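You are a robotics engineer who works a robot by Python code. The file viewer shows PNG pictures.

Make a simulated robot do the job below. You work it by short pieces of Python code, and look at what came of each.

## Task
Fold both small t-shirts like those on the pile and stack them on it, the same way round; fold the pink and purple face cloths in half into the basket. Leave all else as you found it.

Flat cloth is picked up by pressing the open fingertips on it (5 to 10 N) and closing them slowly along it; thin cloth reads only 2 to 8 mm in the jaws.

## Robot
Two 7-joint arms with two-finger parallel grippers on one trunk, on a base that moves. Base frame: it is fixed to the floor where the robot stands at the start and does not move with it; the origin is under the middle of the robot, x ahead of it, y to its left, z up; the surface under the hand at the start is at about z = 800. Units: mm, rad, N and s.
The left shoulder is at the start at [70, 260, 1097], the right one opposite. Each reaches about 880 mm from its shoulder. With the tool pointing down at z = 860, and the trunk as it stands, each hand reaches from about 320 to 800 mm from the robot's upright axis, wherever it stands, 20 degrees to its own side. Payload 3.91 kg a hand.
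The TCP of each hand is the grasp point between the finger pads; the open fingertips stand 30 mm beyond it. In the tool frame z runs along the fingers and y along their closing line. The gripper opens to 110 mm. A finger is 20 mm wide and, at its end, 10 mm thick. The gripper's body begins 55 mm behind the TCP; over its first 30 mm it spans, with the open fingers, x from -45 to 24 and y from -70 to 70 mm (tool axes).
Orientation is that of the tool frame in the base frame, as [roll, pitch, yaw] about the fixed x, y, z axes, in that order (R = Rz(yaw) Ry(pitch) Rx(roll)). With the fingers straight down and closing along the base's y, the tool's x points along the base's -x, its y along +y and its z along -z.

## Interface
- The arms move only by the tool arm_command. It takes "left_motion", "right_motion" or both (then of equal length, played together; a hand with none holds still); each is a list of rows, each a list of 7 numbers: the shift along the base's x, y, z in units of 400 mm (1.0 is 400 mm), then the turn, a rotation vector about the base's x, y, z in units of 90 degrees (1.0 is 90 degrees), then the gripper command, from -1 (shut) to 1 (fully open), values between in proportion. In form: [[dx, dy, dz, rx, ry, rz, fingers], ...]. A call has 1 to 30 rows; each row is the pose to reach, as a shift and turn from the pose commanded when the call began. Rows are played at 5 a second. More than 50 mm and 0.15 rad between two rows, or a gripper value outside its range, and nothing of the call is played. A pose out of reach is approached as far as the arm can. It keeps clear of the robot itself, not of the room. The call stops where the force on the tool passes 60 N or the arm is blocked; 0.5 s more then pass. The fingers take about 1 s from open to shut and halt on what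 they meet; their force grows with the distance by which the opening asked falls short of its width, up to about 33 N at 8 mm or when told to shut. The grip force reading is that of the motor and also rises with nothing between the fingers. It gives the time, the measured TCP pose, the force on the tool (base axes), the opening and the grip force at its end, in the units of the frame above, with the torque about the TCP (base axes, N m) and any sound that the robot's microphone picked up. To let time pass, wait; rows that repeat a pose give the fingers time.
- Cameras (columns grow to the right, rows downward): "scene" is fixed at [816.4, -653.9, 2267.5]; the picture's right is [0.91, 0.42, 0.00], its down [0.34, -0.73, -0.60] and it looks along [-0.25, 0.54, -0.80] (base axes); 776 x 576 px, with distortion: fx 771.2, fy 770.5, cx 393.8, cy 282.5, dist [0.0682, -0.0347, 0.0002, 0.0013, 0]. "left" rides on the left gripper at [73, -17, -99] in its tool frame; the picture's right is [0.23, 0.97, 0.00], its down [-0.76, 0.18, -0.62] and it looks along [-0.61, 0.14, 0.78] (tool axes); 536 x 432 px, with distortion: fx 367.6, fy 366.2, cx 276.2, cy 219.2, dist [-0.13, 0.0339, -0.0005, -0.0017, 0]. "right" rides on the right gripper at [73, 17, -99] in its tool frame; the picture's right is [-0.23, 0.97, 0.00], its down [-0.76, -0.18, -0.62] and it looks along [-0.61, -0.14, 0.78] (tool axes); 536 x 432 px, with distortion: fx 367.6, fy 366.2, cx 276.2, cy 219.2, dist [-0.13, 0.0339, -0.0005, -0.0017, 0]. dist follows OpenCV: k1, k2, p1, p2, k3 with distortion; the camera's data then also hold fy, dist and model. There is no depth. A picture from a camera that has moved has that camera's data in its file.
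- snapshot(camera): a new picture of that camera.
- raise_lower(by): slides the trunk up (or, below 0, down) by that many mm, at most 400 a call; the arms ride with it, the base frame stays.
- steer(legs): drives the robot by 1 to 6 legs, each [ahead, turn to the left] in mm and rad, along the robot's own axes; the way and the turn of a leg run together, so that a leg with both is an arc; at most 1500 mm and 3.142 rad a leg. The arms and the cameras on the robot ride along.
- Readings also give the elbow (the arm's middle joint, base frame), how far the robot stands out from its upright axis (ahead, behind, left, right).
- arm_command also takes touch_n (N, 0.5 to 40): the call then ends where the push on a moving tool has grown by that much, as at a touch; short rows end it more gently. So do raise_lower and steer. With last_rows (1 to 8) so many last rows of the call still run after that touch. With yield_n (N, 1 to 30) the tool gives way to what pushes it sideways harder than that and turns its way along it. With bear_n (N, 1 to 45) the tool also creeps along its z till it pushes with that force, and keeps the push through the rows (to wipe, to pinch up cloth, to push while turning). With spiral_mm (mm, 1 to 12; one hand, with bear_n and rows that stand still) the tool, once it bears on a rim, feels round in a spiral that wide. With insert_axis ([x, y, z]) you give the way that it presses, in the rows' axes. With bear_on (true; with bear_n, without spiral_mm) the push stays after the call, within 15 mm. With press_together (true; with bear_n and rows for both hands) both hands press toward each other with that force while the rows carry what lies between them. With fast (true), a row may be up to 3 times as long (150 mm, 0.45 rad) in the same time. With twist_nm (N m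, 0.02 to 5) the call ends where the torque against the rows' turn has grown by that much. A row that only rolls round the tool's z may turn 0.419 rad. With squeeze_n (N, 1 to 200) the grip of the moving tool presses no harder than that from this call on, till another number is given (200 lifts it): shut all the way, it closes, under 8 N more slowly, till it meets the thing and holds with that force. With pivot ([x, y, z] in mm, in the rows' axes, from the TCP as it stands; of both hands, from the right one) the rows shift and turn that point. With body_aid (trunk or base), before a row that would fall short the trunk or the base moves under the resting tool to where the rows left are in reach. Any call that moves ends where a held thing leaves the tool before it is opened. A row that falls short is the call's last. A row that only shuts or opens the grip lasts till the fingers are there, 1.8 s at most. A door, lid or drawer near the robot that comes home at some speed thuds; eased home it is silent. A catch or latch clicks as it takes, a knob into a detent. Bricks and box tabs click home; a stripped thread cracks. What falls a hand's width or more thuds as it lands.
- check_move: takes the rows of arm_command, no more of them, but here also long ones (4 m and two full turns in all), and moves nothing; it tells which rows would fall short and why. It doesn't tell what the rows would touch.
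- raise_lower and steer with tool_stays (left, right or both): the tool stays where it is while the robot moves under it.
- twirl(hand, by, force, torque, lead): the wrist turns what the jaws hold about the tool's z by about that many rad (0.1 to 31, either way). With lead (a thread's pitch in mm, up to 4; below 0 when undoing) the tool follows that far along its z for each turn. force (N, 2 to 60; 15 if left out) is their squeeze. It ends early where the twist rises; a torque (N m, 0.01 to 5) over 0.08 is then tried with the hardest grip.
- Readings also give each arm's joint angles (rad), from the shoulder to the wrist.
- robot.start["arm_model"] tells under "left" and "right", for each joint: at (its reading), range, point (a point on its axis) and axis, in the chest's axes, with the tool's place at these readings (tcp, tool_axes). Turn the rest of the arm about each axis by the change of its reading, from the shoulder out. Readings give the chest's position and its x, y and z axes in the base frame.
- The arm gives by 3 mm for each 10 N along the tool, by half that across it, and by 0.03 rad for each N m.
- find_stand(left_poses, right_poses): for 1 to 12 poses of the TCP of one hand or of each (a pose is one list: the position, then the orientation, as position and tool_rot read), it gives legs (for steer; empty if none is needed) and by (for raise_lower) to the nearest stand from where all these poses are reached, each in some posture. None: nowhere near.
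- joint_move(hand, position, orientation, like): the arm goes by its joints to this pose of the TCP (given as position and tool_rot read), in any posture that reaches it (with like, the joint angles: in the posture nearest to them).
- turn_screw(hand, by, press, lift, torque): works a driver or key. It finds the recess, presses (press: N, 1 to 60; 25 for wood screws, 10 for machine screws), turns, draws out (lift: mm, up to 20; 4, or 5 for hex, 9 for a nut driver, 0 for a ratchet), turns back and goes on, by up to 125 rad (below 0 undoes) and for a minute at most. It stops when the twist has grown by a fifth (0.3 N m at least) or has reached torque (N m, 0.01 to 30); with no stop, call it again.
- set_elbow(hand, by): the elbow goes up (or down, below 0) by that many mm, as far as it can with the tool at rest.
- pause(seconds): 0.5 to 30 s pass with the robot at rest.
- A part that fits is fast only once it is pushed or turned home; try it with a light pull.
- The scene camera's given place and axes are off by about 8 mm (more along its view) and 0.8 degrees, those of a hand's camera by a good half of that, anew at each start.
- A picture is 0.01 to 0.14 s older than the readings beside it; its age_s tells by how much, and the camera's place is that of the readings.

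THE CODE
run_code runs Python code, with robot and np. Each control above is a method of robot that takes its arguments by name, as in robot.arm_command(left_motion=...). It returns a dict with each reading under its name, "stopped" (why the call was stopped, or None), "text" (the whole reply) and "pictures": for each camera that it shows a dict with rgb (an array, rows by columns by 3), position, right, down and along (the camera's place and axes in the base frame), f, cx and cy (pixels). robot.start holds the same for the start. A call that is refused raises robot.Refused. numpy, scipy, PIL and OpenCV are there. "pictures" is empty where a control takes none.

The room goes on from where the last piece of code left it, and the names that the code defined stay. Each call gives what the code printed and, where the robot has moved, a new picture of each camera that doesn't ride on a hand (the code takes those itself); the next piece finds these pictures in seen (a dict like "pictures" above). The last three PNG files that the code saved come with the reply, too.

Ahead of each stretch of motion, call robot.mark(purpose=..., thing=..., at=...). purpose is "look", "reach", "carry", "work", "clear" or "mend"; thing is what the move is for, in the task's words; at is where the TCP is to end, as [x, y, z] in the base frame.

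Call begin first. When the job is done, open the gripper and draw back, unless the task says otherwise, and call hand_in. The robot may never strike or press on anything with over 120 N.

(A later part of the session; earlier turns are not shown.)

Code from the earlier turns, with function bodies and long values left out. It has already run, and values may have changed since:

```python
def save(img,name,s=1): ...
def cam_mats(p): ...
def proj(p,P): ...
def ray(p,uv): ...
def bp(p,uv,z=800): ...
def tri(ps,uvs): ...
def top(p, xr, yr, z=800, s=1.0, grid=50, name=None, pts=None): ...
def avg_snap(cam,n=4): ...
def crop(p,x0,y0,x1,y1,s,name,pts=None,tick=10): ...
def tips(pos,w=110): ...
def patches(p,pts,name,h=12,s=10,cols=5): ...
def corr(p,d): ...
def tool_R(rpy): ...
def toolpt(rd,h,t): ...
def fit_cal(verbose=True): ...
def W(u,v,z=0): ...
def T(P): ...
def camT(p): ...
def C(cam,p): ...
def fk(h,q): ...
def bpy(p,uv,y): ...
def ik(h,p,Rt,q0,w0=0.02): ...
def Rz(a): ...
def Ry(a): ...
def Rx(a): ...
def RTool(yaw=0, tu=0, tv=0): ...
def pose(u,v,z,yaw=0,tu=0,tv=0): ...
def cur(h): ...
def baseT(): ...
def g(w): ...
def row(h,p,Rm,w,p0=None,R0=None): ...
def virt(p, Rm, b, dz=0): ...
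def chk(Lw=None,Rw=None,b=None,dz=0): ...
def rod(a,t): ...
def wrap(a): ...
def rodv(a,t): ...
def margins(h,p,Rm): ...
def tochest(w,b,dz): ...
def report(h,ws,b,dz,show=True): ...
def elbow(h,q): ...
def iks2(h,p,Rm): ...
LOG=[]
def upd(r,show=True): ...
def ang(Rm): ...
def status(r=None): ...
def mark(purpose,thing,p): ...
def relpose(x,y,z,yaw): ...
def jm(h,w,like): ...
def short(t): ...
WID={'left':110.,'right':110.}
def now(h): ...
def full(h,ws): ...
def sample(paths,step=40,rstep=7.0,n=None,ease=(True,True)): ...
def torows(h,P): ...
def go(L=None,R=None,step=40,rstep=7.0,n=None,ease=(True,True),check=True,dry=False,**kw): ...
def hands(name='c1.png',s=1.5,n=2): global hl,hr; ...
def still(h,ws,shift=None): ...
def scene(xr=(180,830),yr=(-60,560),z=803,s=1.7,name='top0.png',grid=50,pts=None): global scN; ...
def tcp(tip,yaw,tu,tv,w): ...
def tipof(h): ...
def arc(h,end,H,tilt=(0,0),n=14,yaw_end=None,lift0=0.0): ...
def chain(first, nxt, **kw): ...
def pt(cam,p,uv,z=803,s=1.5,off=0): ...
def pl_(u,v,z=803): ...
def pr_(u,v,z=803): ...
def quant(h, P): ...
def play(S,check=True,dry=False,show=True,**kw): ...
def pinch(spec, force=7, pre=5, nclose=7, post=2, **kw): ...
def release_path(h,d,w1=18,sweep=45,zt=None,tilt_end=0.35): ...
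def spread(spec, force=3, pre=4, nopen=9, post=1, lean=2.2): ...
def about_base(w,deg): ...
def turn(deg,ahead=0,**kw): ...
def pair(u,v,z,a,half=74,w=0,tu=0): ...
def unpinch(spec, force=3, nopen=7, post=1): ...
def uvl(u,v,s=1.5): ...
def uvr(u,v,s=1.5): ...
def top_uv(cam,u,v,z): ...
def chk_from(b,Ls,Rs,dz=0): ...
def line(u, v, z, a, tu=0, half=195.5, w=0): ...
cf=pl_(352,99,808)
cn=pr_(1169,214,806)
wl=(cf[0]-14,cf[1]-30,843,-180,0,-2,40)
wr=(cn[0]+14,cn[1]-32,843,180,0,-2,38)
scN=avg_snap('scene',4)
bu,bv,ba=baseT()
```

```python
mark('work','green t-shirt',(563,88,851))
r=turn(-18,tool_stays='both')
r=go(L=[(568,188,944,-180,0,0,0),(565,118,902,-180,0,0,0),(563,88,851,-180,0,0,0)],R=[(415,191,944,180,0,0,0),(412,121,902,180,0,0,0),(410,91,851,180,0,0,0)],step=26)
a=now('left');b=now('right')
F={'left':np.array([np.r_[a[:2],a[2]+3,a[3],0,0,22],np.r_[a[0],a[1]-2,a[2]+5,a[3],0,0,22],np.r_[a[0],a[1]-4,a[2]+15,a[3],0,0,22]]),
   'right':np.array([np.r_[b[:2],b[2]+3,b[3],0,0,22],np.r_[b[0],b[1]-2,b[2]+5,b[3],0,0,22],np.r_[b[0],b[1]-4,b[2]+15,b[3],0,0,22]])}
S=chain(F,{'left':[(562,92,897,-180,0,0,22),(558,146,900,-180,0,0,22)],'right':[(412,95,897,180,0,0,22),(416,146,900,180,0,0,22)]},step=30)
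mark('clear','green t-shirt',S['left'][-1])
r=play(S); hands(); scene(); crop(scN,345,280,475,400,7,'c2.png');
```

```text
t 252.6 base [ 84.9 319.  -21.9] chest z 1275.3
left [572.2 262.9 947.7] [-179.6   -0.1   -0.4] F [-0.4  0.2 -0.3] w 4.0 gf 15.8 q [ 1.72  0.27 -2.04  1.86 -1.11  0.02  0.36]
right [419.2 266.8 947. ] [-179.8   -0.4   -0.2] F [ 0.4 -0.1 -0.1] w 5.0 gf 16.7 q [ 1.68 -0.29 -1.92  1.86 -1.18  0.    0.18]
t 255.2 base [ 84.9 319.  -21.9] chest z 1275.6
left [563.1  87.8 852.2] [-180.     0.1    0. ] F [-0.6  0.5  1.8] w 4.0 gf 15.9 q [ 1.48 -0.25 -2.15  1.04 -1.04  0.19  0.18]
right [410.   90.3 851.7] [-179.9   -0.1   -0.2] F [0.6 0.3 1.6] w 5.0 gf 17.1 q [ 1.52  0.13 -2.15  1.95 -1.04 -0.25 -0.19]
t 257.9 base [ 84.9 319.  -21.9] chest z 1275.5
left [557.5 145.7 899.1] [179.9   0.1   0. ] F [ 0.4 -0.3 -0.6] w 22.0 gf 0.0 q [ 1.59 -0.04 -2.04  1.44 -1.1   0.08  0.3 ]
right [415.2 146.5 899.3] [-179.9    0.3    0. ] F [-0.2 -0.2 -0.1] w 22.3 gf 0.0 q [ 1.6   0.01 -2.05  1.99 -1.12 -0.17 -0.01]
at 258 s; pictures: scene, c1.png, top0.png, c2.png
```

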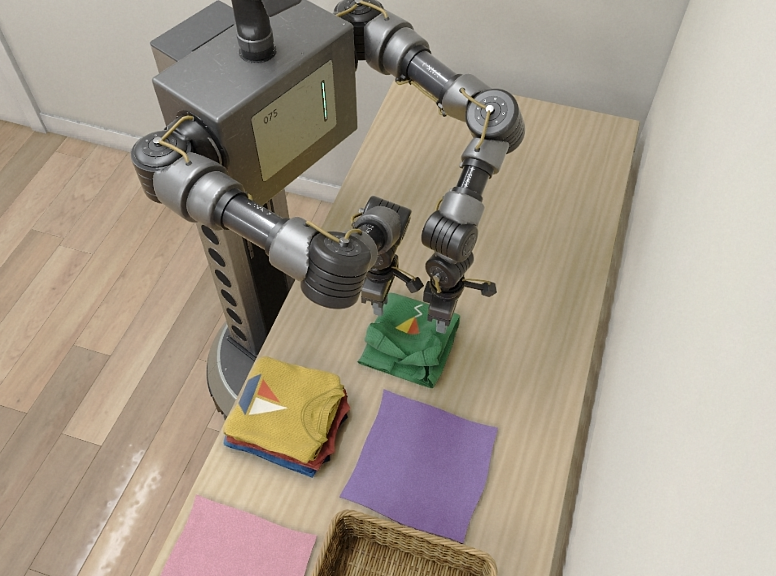

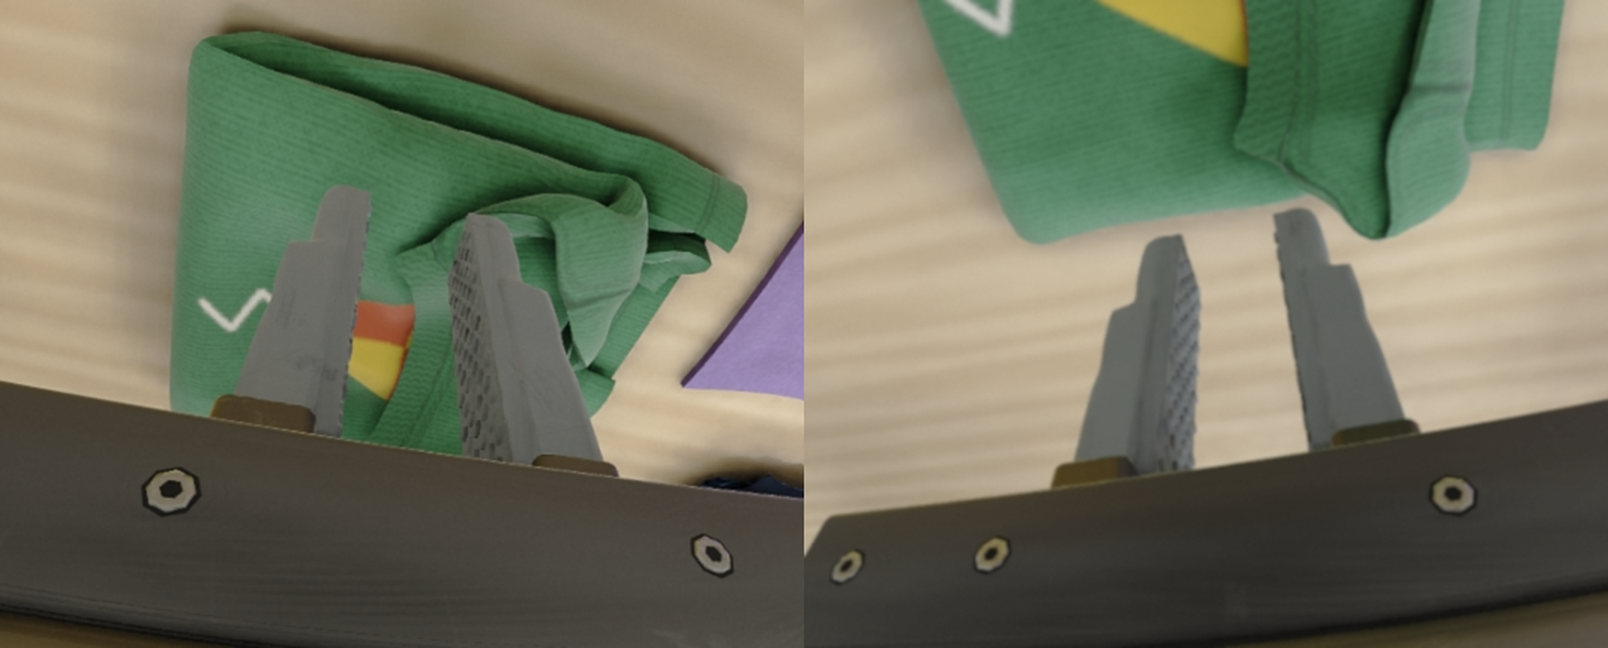

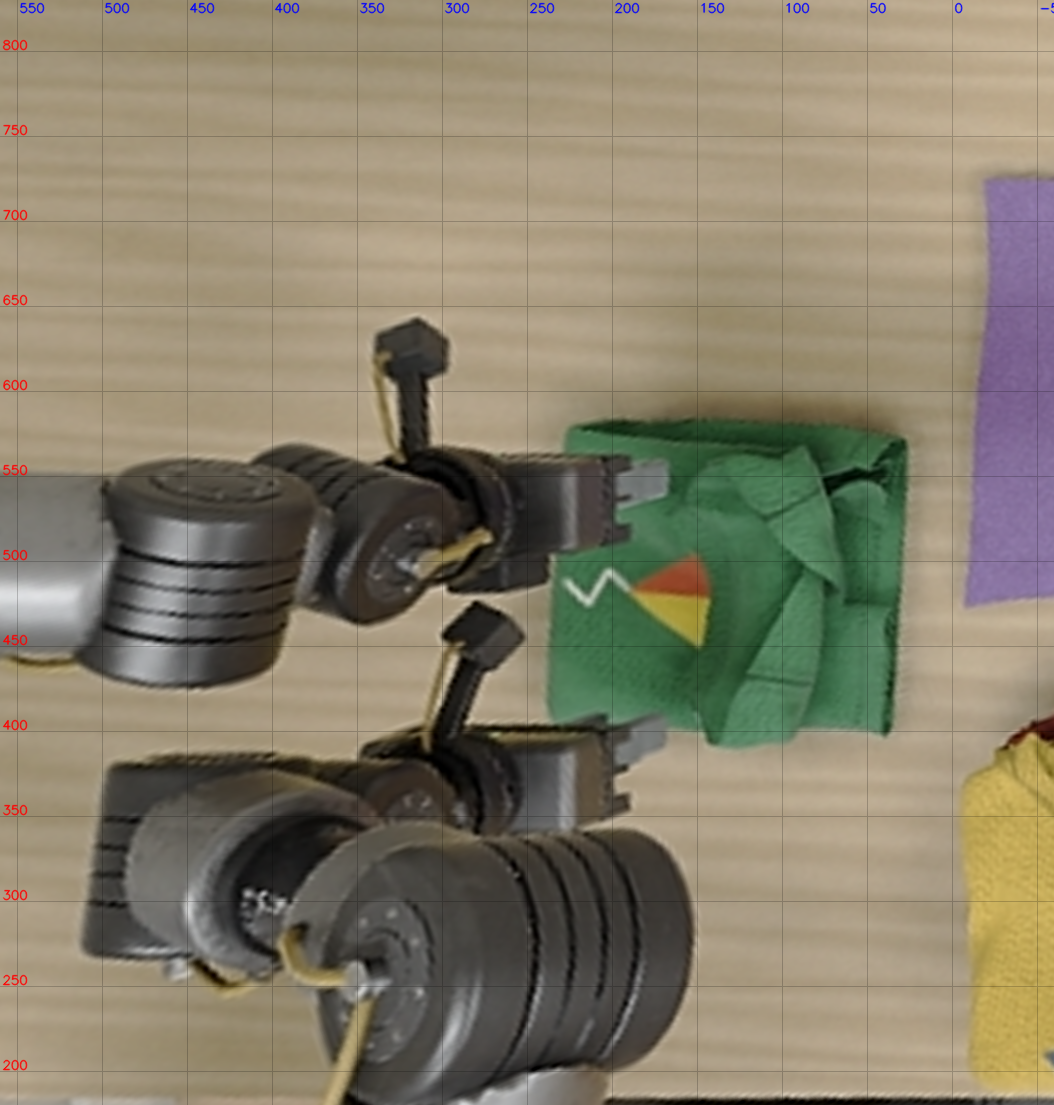

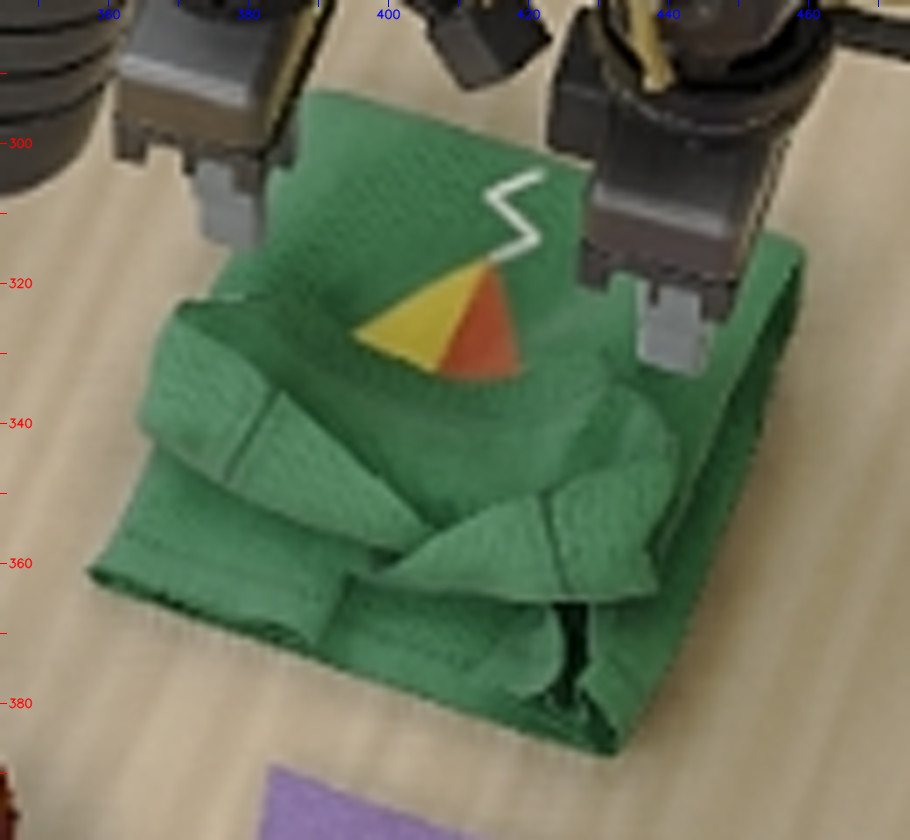

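```python
mark('work','green t-shirt',(556,158,853))
r=go(L=[(556,158,880,-180,0,-2,0),(556,157,852,-180,0,-2,0)],R=[(416,158,880,180,0,-2,0),(416,157,852,180,0,-2,0)],step=22)
hands(name='c2.png')
mark('work','green t-shirt',(560,102,845))
r=spread({'left':((0,0),(0.08,-1),109),'right':((0,0),(0.08,-1),109)},force=4,pre=4,nopen=12,lean=1.8)
hands(); scene();
```

```text
t 259.3 base [ 84.9 319.  -21.9] chest z 1274.6
left [556.2 156.9 851.4] [179.9  -0.3  -1.9] F [ 0.7 -0.3  0.2] w 0.0 gf 18.5 q [ 1.51 -0.02 -2.09  1.42 -1.01  0.01  0.26]
right [416.3 156.6 851.7] [-180.     0.1   -1.8] F [-0.3 -0.1  0. ] w 0.0 gf 17.1 q [ 1.51 -0.06 -2.12  1.87 -1.09 -0.22 -0.04]
t 267.9 base [ 84.9 319.  -21.9] chest z 1274.7
left [560.5 102.6 842.1] [179.9  -0.   -1.5] F [ 0.3 -0.   4.1] w 108.7 gf 0.1 q [ 1.46 -0.18 -2.11  1.14 -1.03  0.11  0.18]
right [420.3 102.  848.1] [-180.     0.1   -1.7] F [-0.1  0.   0.1] w 109.4 gf 0.0 q [ 1.52  0.08 -2.15  1.9  -1.05 -0.23 -0.17]
at 268 s; pictures: scene, c2.png, c1.png, top0.png
```

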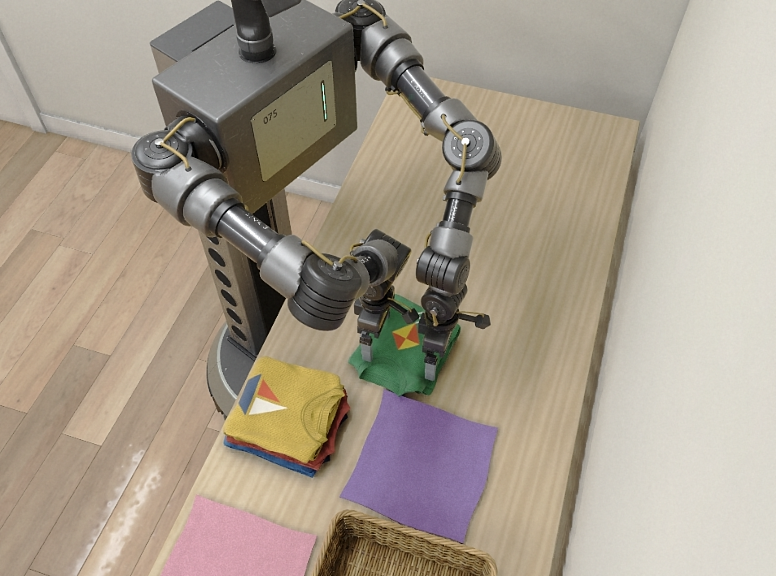

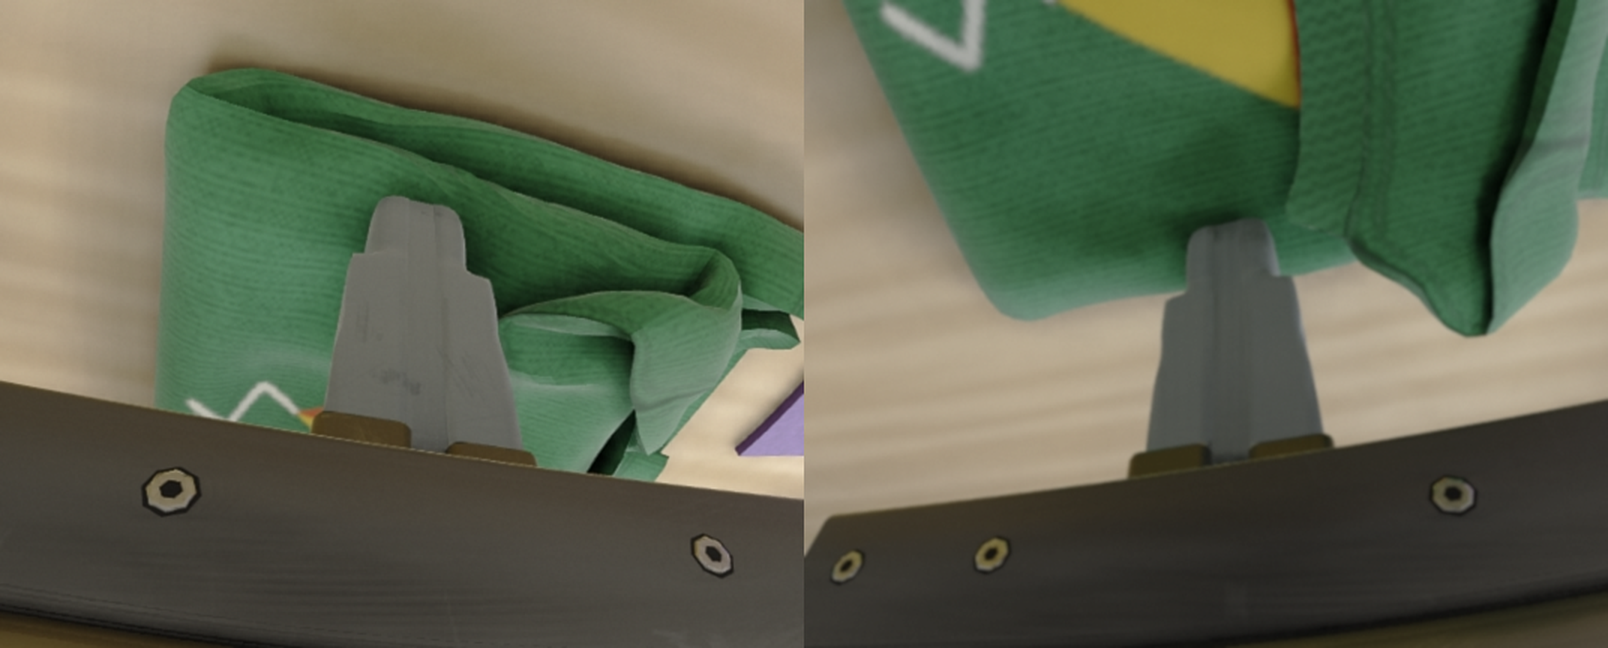

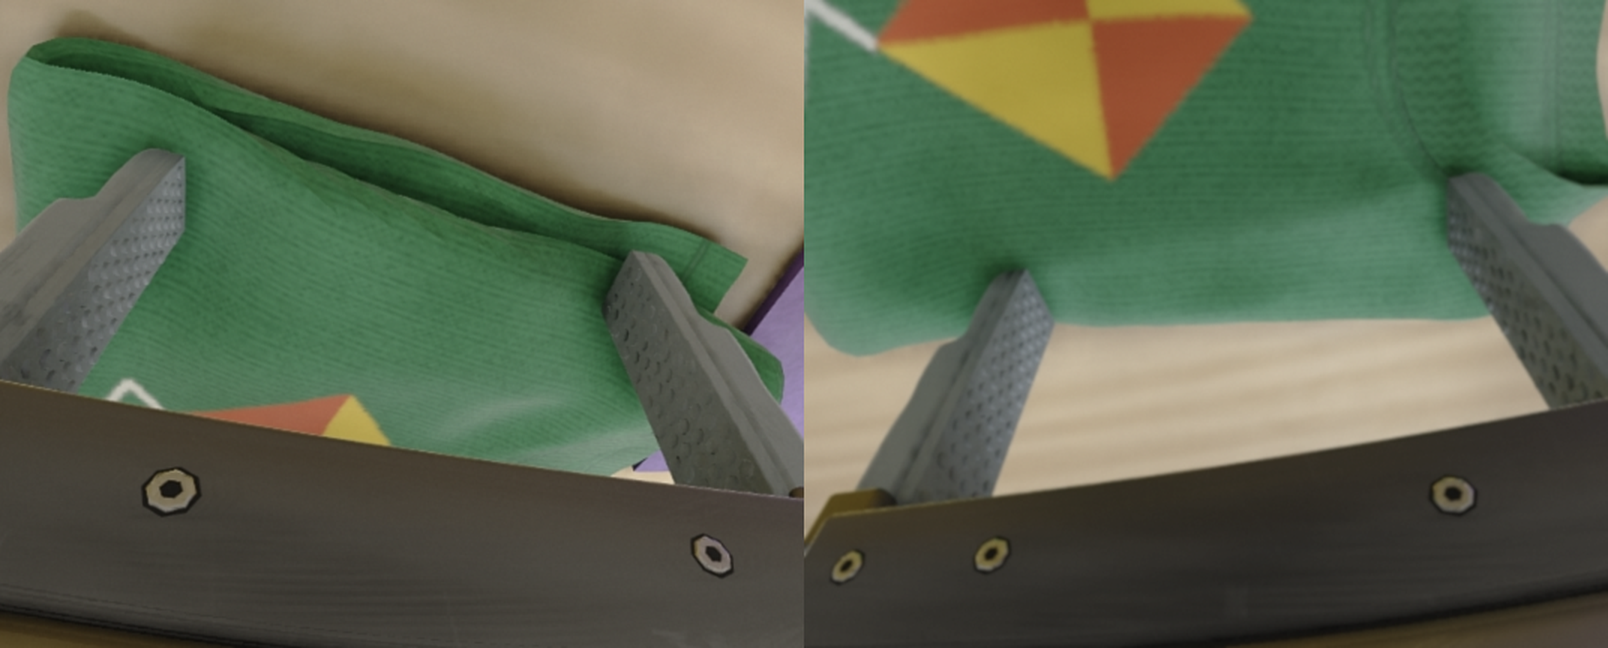

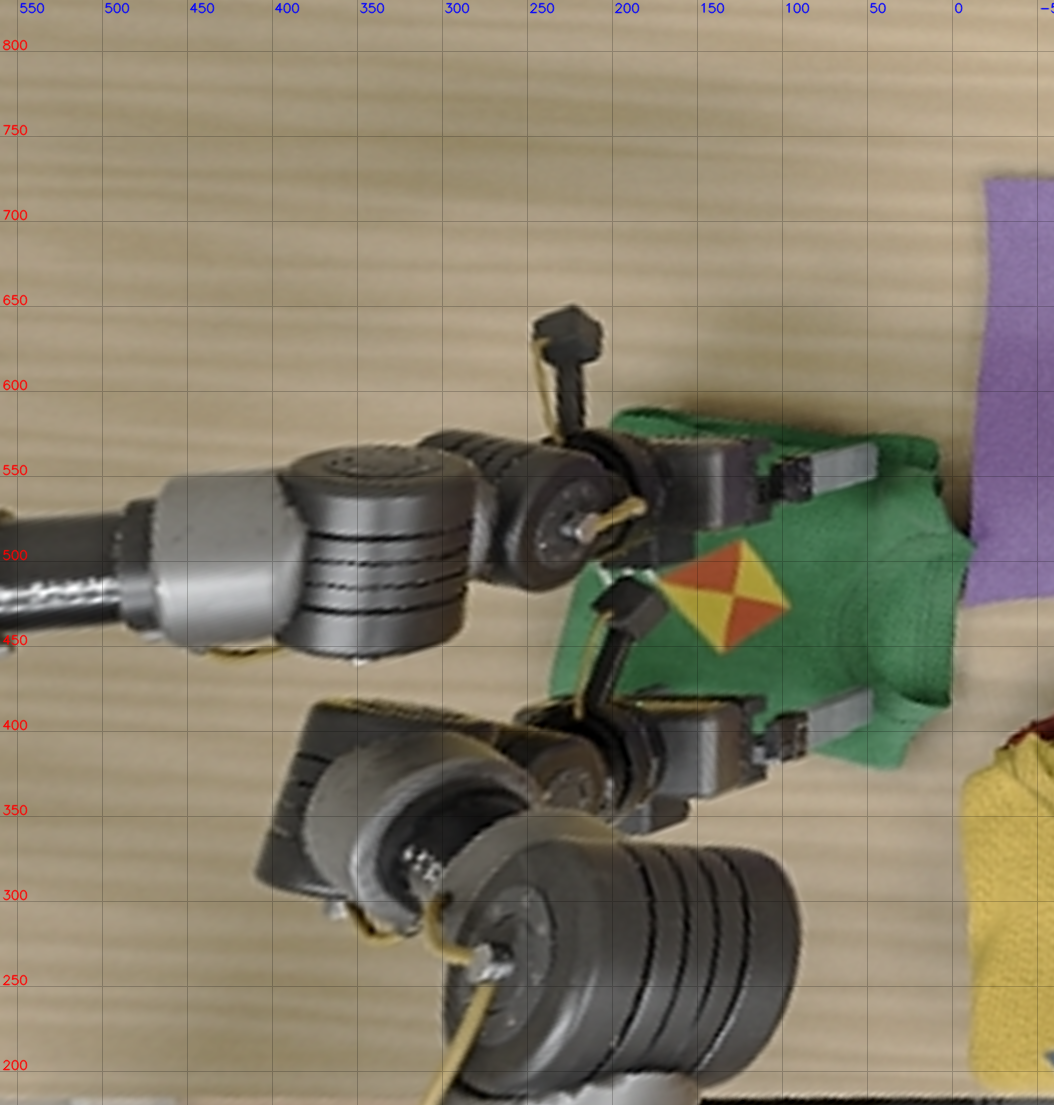

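```python
import inspect
status()
```

```text
t 267.9 base [ 84.9 319.  -21.9] chest z 1274.7
left [560.5 102.6 842.1] [179.9  -0.   -1.5] F [ 0.3 -0.   4.1] w 108.7 gf 0.1 q [ 1.46 -0.18 -2.11  1.14 -1.03  0.11  0.18]
right [420.3 102.  848.1] [-180.     0.1   -1.7] F [-0.1  0.   0.1] w 109.4 gf 0.0 q [ 1.52  0.08 -2.15  1.9  -1.05 -0.23 -0.17]
at 268 s; pictures: none, as the robot has not moved
```

```python
scene((150,850),(-450,350),803,1.5,'top0.png')
save(scN['rgb'],'sc.png',1.6)
hands('c1.png')
```

```text
at 268 s; pictures: top0.png, sc.png, c1.png
```

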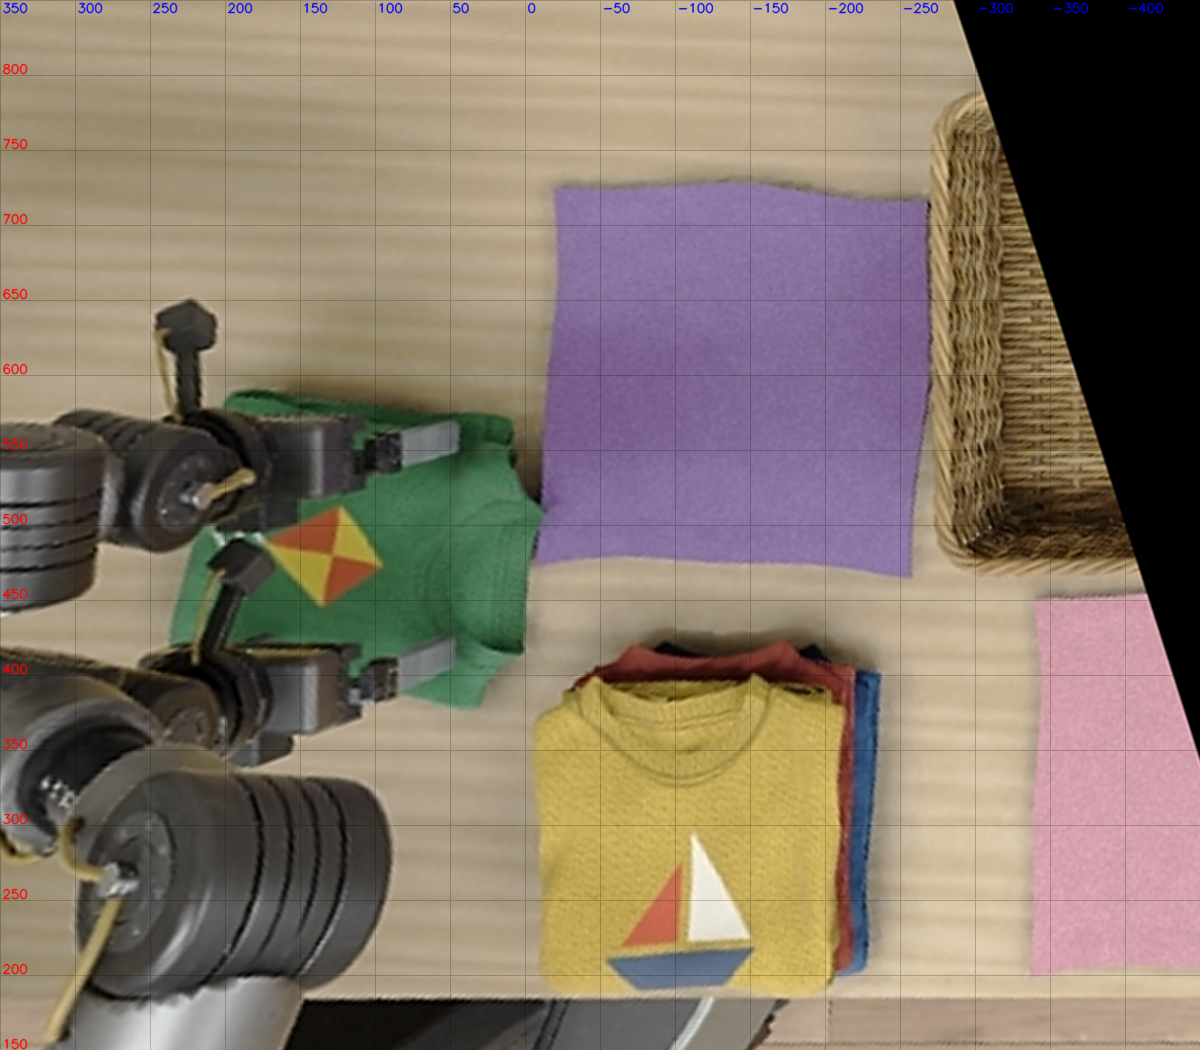

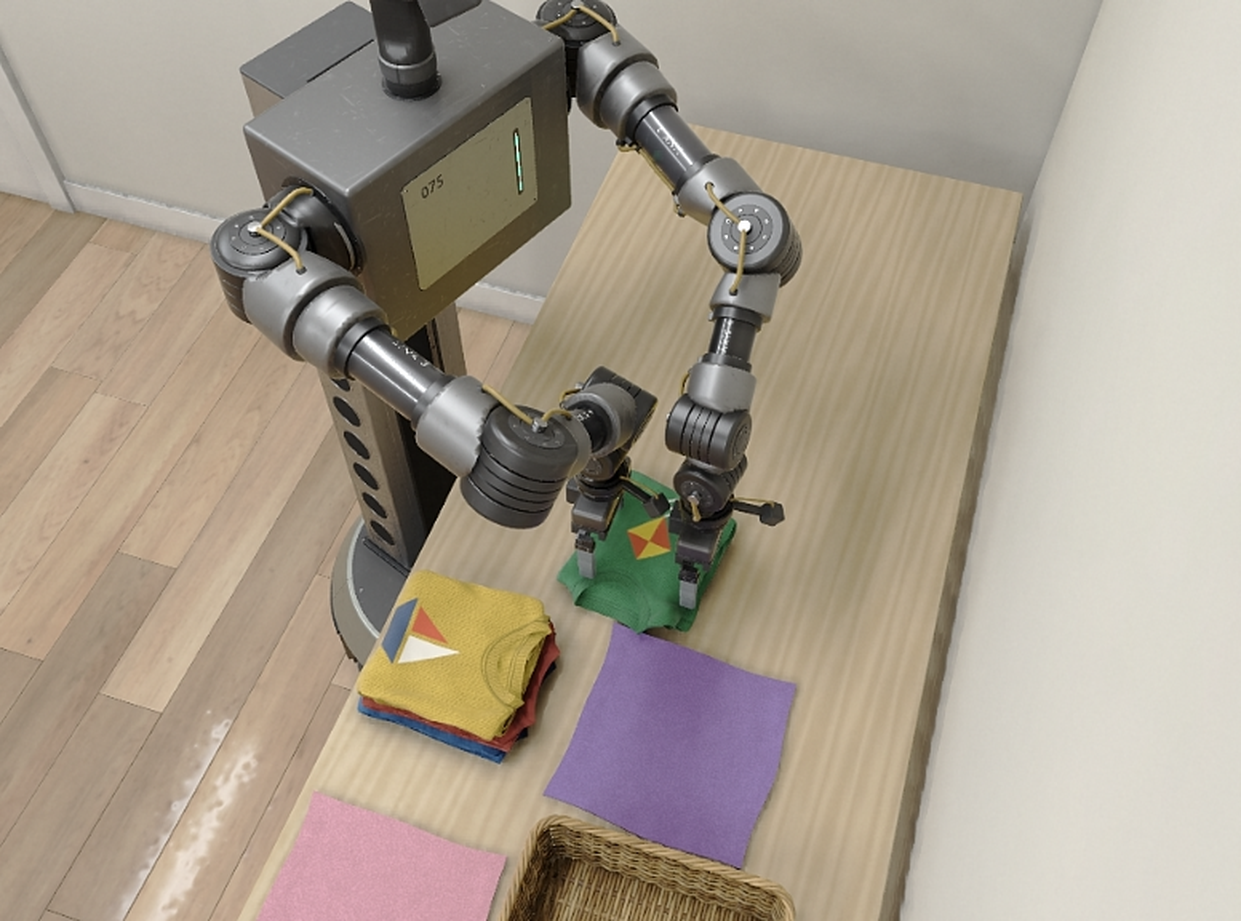

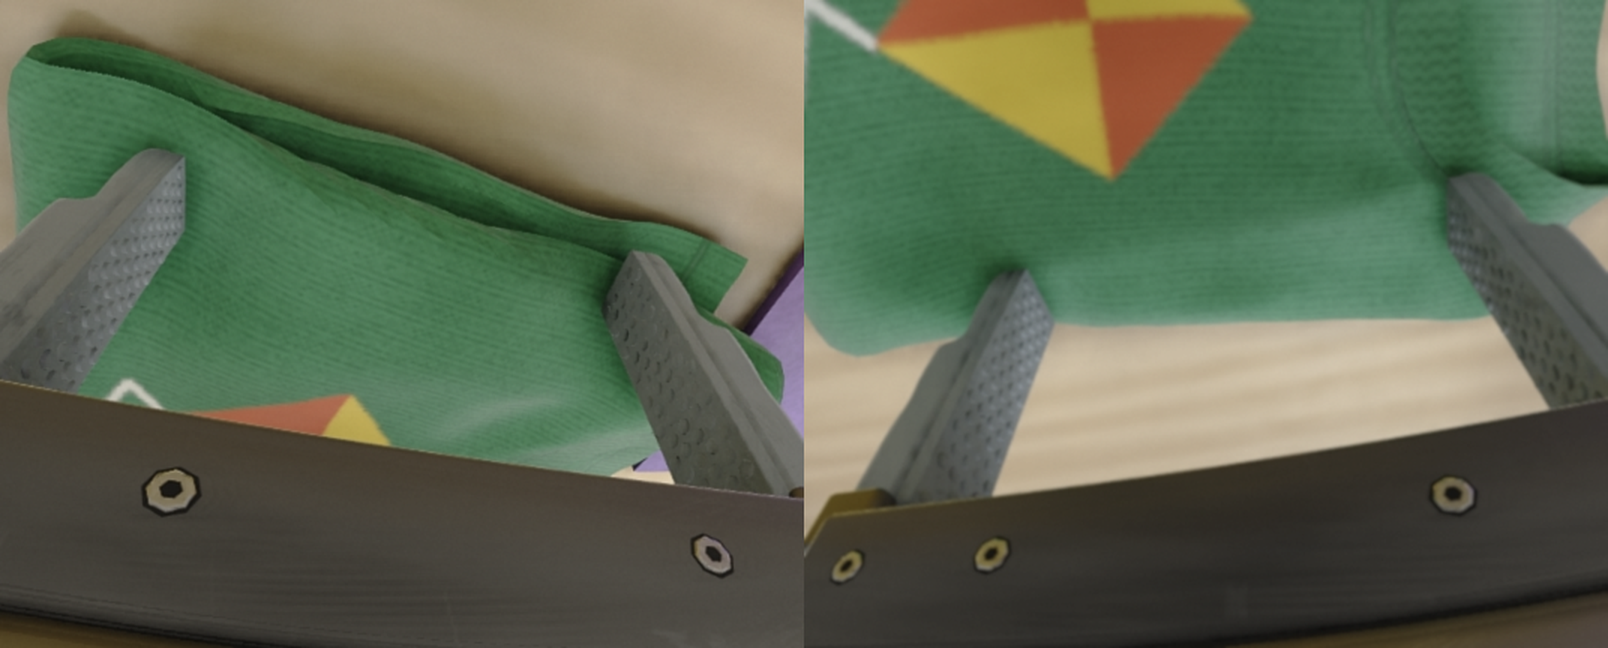

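```python
a=-11.6; n_=np.array([np.sin(np.radians(a)),-np.cos(np.radians(a))])  # inward (toward the collar)
c=np.array([501,208])+n_*30
Lw,Rw=pair(c[0],c[1],872,a,w=46)
print(n_,Lw,Rw)
l0,r0=now('left'),now('right')
L=[(l0[0],l0[1]+3,866,-181,0,0,105),(Lw[0]-3,Lw[1]-22,880,-189,0,0,60),Lw]
R=[(r0[0],r0[1]+3,868,179,0,0,105),(Rw[0]-3,Rw[1]-30,882,171,0,0,60),Rw]
mark('reach','green t-shirt (fold edge)',Lw)
go(L,R,step=22,rstep=4)
scene((350,650),(-50,300),815,3,'top0.png',grid=25)
hands('c1.png')
```

```text
[-0.201 -0.98 ] (np.float64(567.4562308359725), np.float64(163.73297634721828), 872, -191.6, 0, 0, 46) (np.float64(422.47909389526956), np.float64(193.49250867682107), 872, 168.4, 0, 0, 46)
t 270.1 base [ 84.9 319.  -21.9] chest z 1274.7
left [567.4 164.1 870.8] [168.5  -0.1  -0.5] F [1.  0.2 0.2] w 77.4 gf 0.0 q [ 1.56 -0.01 -2.1   1.44 -1.03  0.05  0.07]
right [423.3 194.4 872. ] [168.2  -0.3  -0.1] F [-0.1 -0.3  0.1] w 76.7 gf 0.3 q [ 1.51 -0.12 -2.04  1.84 -1.14 -0.17  0.19]
at 272 s; pictures: scene, top0.png, c1.png
```

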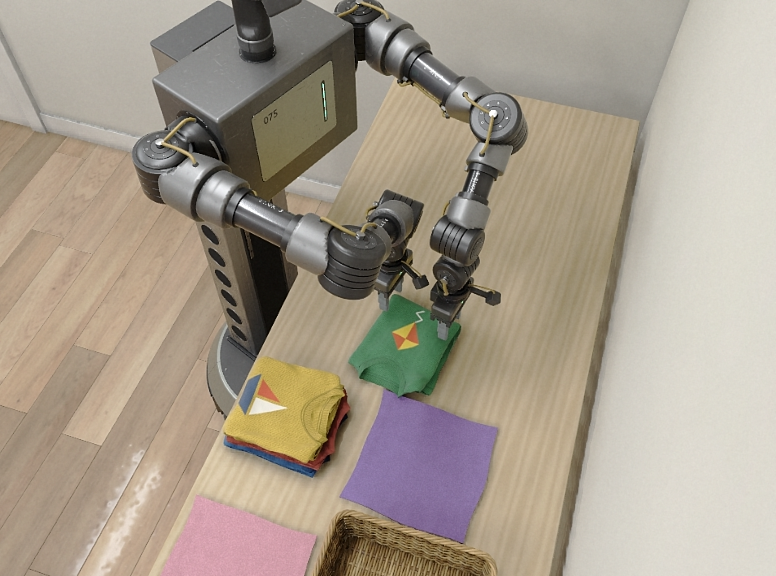

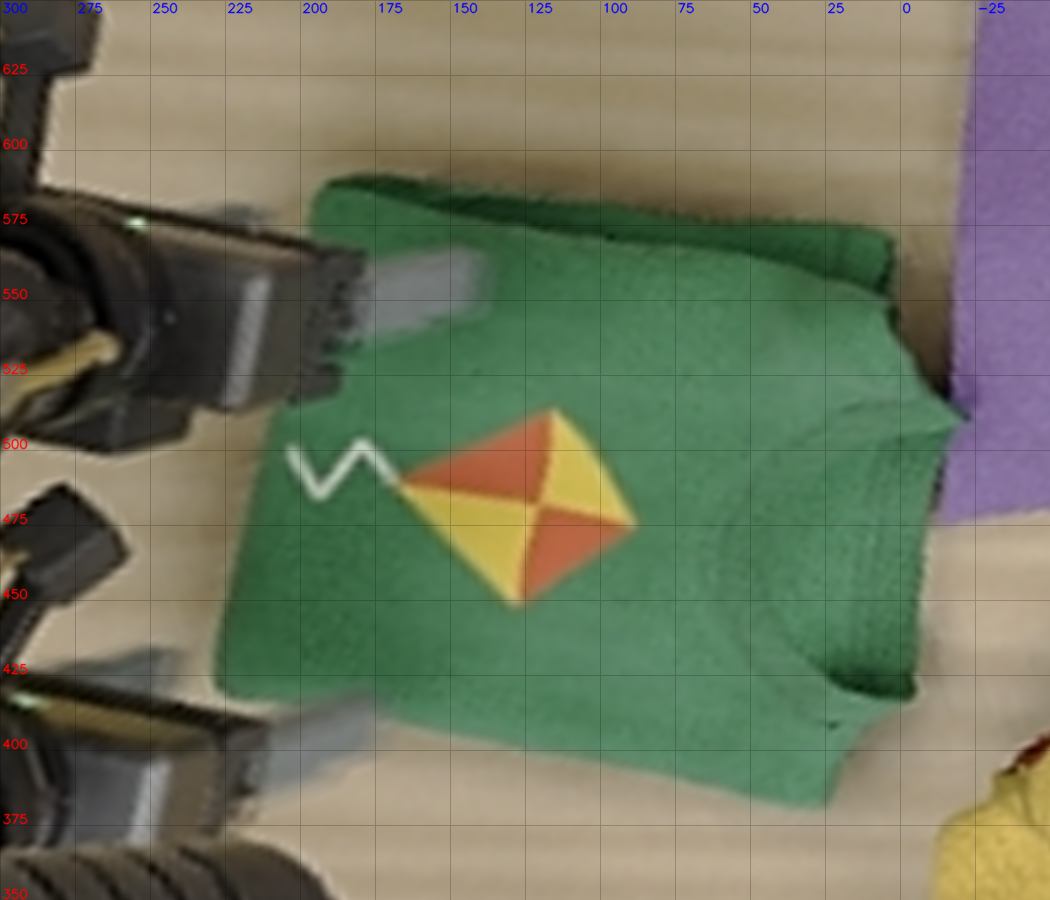

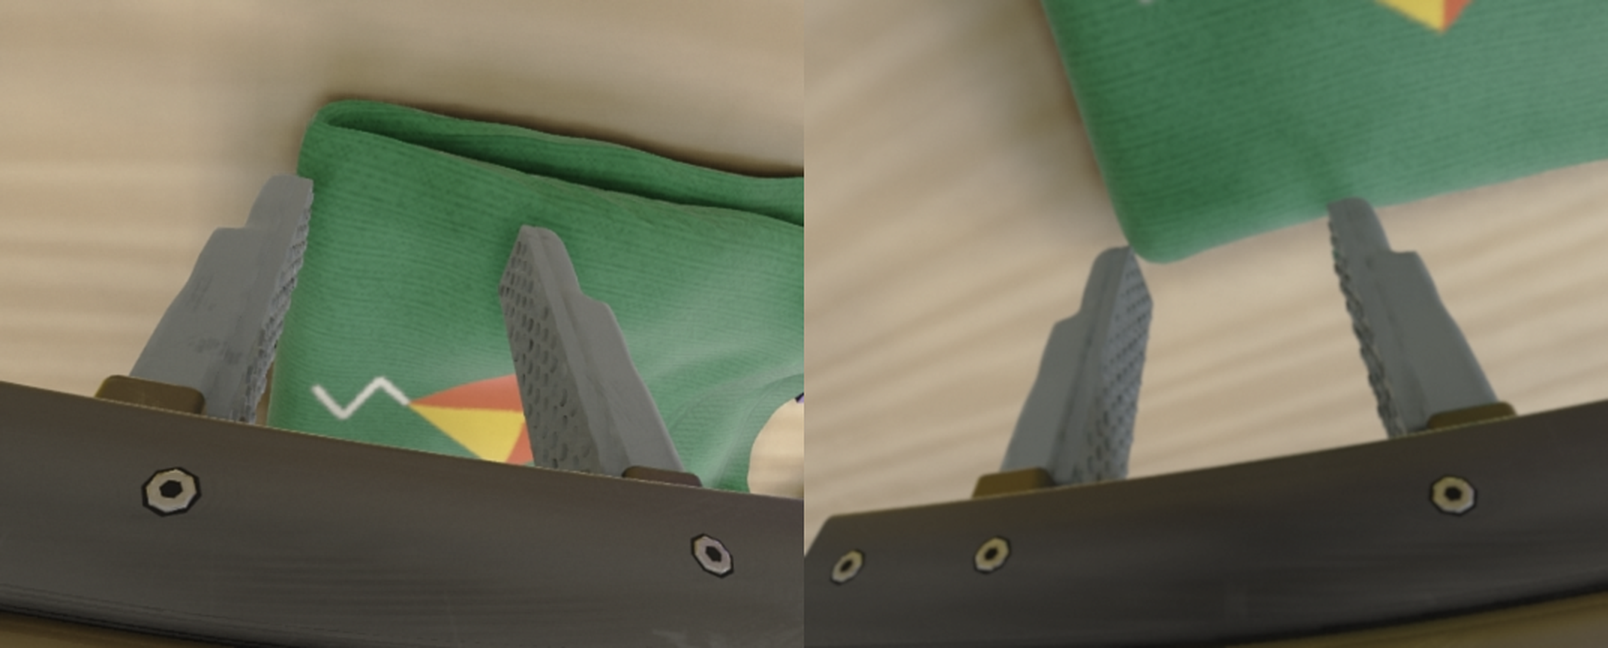

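```python
r=robot.snapshot(camera='left'); print({k:v for k,v in r.items() if 'width' in k}); upd(r,False)
for z in (812,820):
    print(z,'L fold corner',pl_(318,118,z).round(0),'L edge',pl_(300,165,z).round(0),pl_(272,400,z).round(0),'side top',pl_(400,148,z).round(0),pl_(530,176,z).round(0),'side bottom',pl_(380,100,z).round(0),pl_(530,130,z).round(0))
    print(z,'R corner',pr_(1150,260,z).round(0),'edge',pr_(1122,222,z).round(0),pr_(1050,20,z).round(0),'side',pr_(1250,232,z).round(0),pr_(1400,203,z).round(0),pr_(1590,162,z).round(0))
print('kite tail tri', tri([(C('left',hl),uvl(410,405)),(C('scene',scN),proj(C('scene',scN),np.array([[489,167,815.]]))[0])]) if False else '')
# what the yellow pick-up looked like
for i,e in enumerate(LOG):
    if 'left_position' in e and 90<e['time']<135: print(i,e['time'],T(e['left_position']).round(0),e['left_width'],T(e['right_position']).round(0),e['right_width'],T(e['left_wrist_force']).round(0),T(e['right_wrist_force']).round(0))
```

```text
{}
812 L fold corner [589. 188. 812.] L edge [575. 194. 812.] [480. 214. 812.] side top [581. 166. 812.] [574. 128. 812.] side bottom [594. 171. 812.] [587. 130. 812.]
812 R corner [418. 228. 812.] edge [434. 229. 812.] [494. 215. 812.] side [414. 194. 812.] [403. 147. 812.] [392.  88. 812.]
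820 L fold corner [591. 187. 820.] L edge [578. 192. 820.] [488. 212. 820.] side top [584. 166. 820.] [577. 130. 820.] side bottom [596. 171. 820.] [590. 132. 820.]
820 R corner [422. 225. 820.] edge [438. 226. 820.] [494. 213. 820.] side [418. 193. 820.] [408. 148. 820.] [398.  92. 820.]
kite tail tri 
22 90.9 [511. 338. 838.] 73.8 [463.  41. 837.] 54.4 [-0.  0.  3.] [-0. -0.  0.]
23 92.8 [511. 338. 838.] 73.8 [437.  42. 836.] 53.6 [-0. -0.  3.] [ 1. -0.  3.]
24 96.7 [592. 313. 899.] 37.8 [438. 346. 899.] 37.4 [ 0.  0. -0.] [ 0. -0.  0.]
25 98.0 [579. 419. 899.] 37.8 [421. 418. 899.] 37.4 [ 0.  0. -0.] [ 0. -0. -0.]
26 99.5 [576. 412. 843.] 37.8 [425. 417. 843.] 37.4 [ 0. -0. -0.] [-0. -0.  0.]
27 102.4 [576. 396. 834.] 6.5 [424. 398. 834.] 7.9 [-0.  2.  8.] [0. 2. 8.]
28 105.0 [575. 267. 949.] 6.1 [423. 267. 950.] 7.6 [-0.  0. -0.] [ 0.  0. -0.]
29 110.0 [575. 268. 950.] 6.1 [424. 267. 949.] 7.6 [ 0. -0. -0.] [ 0. -0.  0.]
30 113.1 [572.  88. 851.] 6.1 [420.  91. 850.] 7.6 [0. 0. 1.] [ 0. -0.  2.]
31 115.1 [571. 150. 909.] 22.3 [422. 151. 910.] 21.6 [ 0.  0. -0.] [ 0. -0.  0.]
32 116.6 [562. 143. 853.] 0.0 [424. 142. 852.] 0.0 [ 0. -0. -0.] [-0. -0.  0.]
33 125.5 [562.  91. 847.] 104.4 [424.  90. 848.] 104.4 [0. 0. 0.] [-0. -0.  0.]
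34 127.4 [566. 196. 900.] 46.1 [420. 196. 900.] 46.4 [ 1. -0. -0.] [-0. -0.  0.]
35 128.9 [563. 182. 848.] 46.1 [415. 182. 848.] 46.4 [1. 0. 1.] [-0.  0.  0.]
36 132.7 [563. 166. 839.] 7.6 [415. 166. 839.] 7.6 [-0.  3.  8.] [1. 2. 8.]
37 134.6 [564. 135. 932.] 7.6 [415. 133. 932.] 7.6 [-0.  0. -1.] [ 0.  0. -0.]
at 272 s; pictures: none, as the robot has not moved
```

```python
a=-12.7; n_=np.array([np.sin(np.radians(a)),-np.cos(np.radians(a))])
c=np.array([505.5,207])+n_*31.5
Lw,Rw=pair(c[0],c[1],847,a,half=72,w=46)
print(Lw,Rw)
mark('reach','green t-shirt (fold edge)',Lw)
go([Lw],[Rw],step=12)
hands('c1.png')
print(pl_(318,118,817))
```

```text
(np.float64(568.8133317269873), np.float64(160.4417351523012), 847, -192.7, 0, 0, 46) (np.float64(428.33635739878395), np.float64(192.09958857910982), 847, 167.3, 0, 0, 46)
t 272.8 base [ 84.9 319.  -21.9] chest z 1275.8
left [569.4 159.9 846.7] [167.5   0.1  -0.2] F [0.3 0.4 0.6] w 46.4 gf 0.0 q [ 1.51 -0.04 -2.13  1.36 -1.01  0.05  0.02]
right [428.  191.7 846.8] [167.2  -0.   -0. ] F [-0.3 -0.2  0.2] w 46.4 gf 0.1 q [ 1.47 -0.12 -2.09  1.78 -1.09 -0.2   0.16]
[599.8 179.4 817. ]
at 273 s; pictures: scene, c1.png
```

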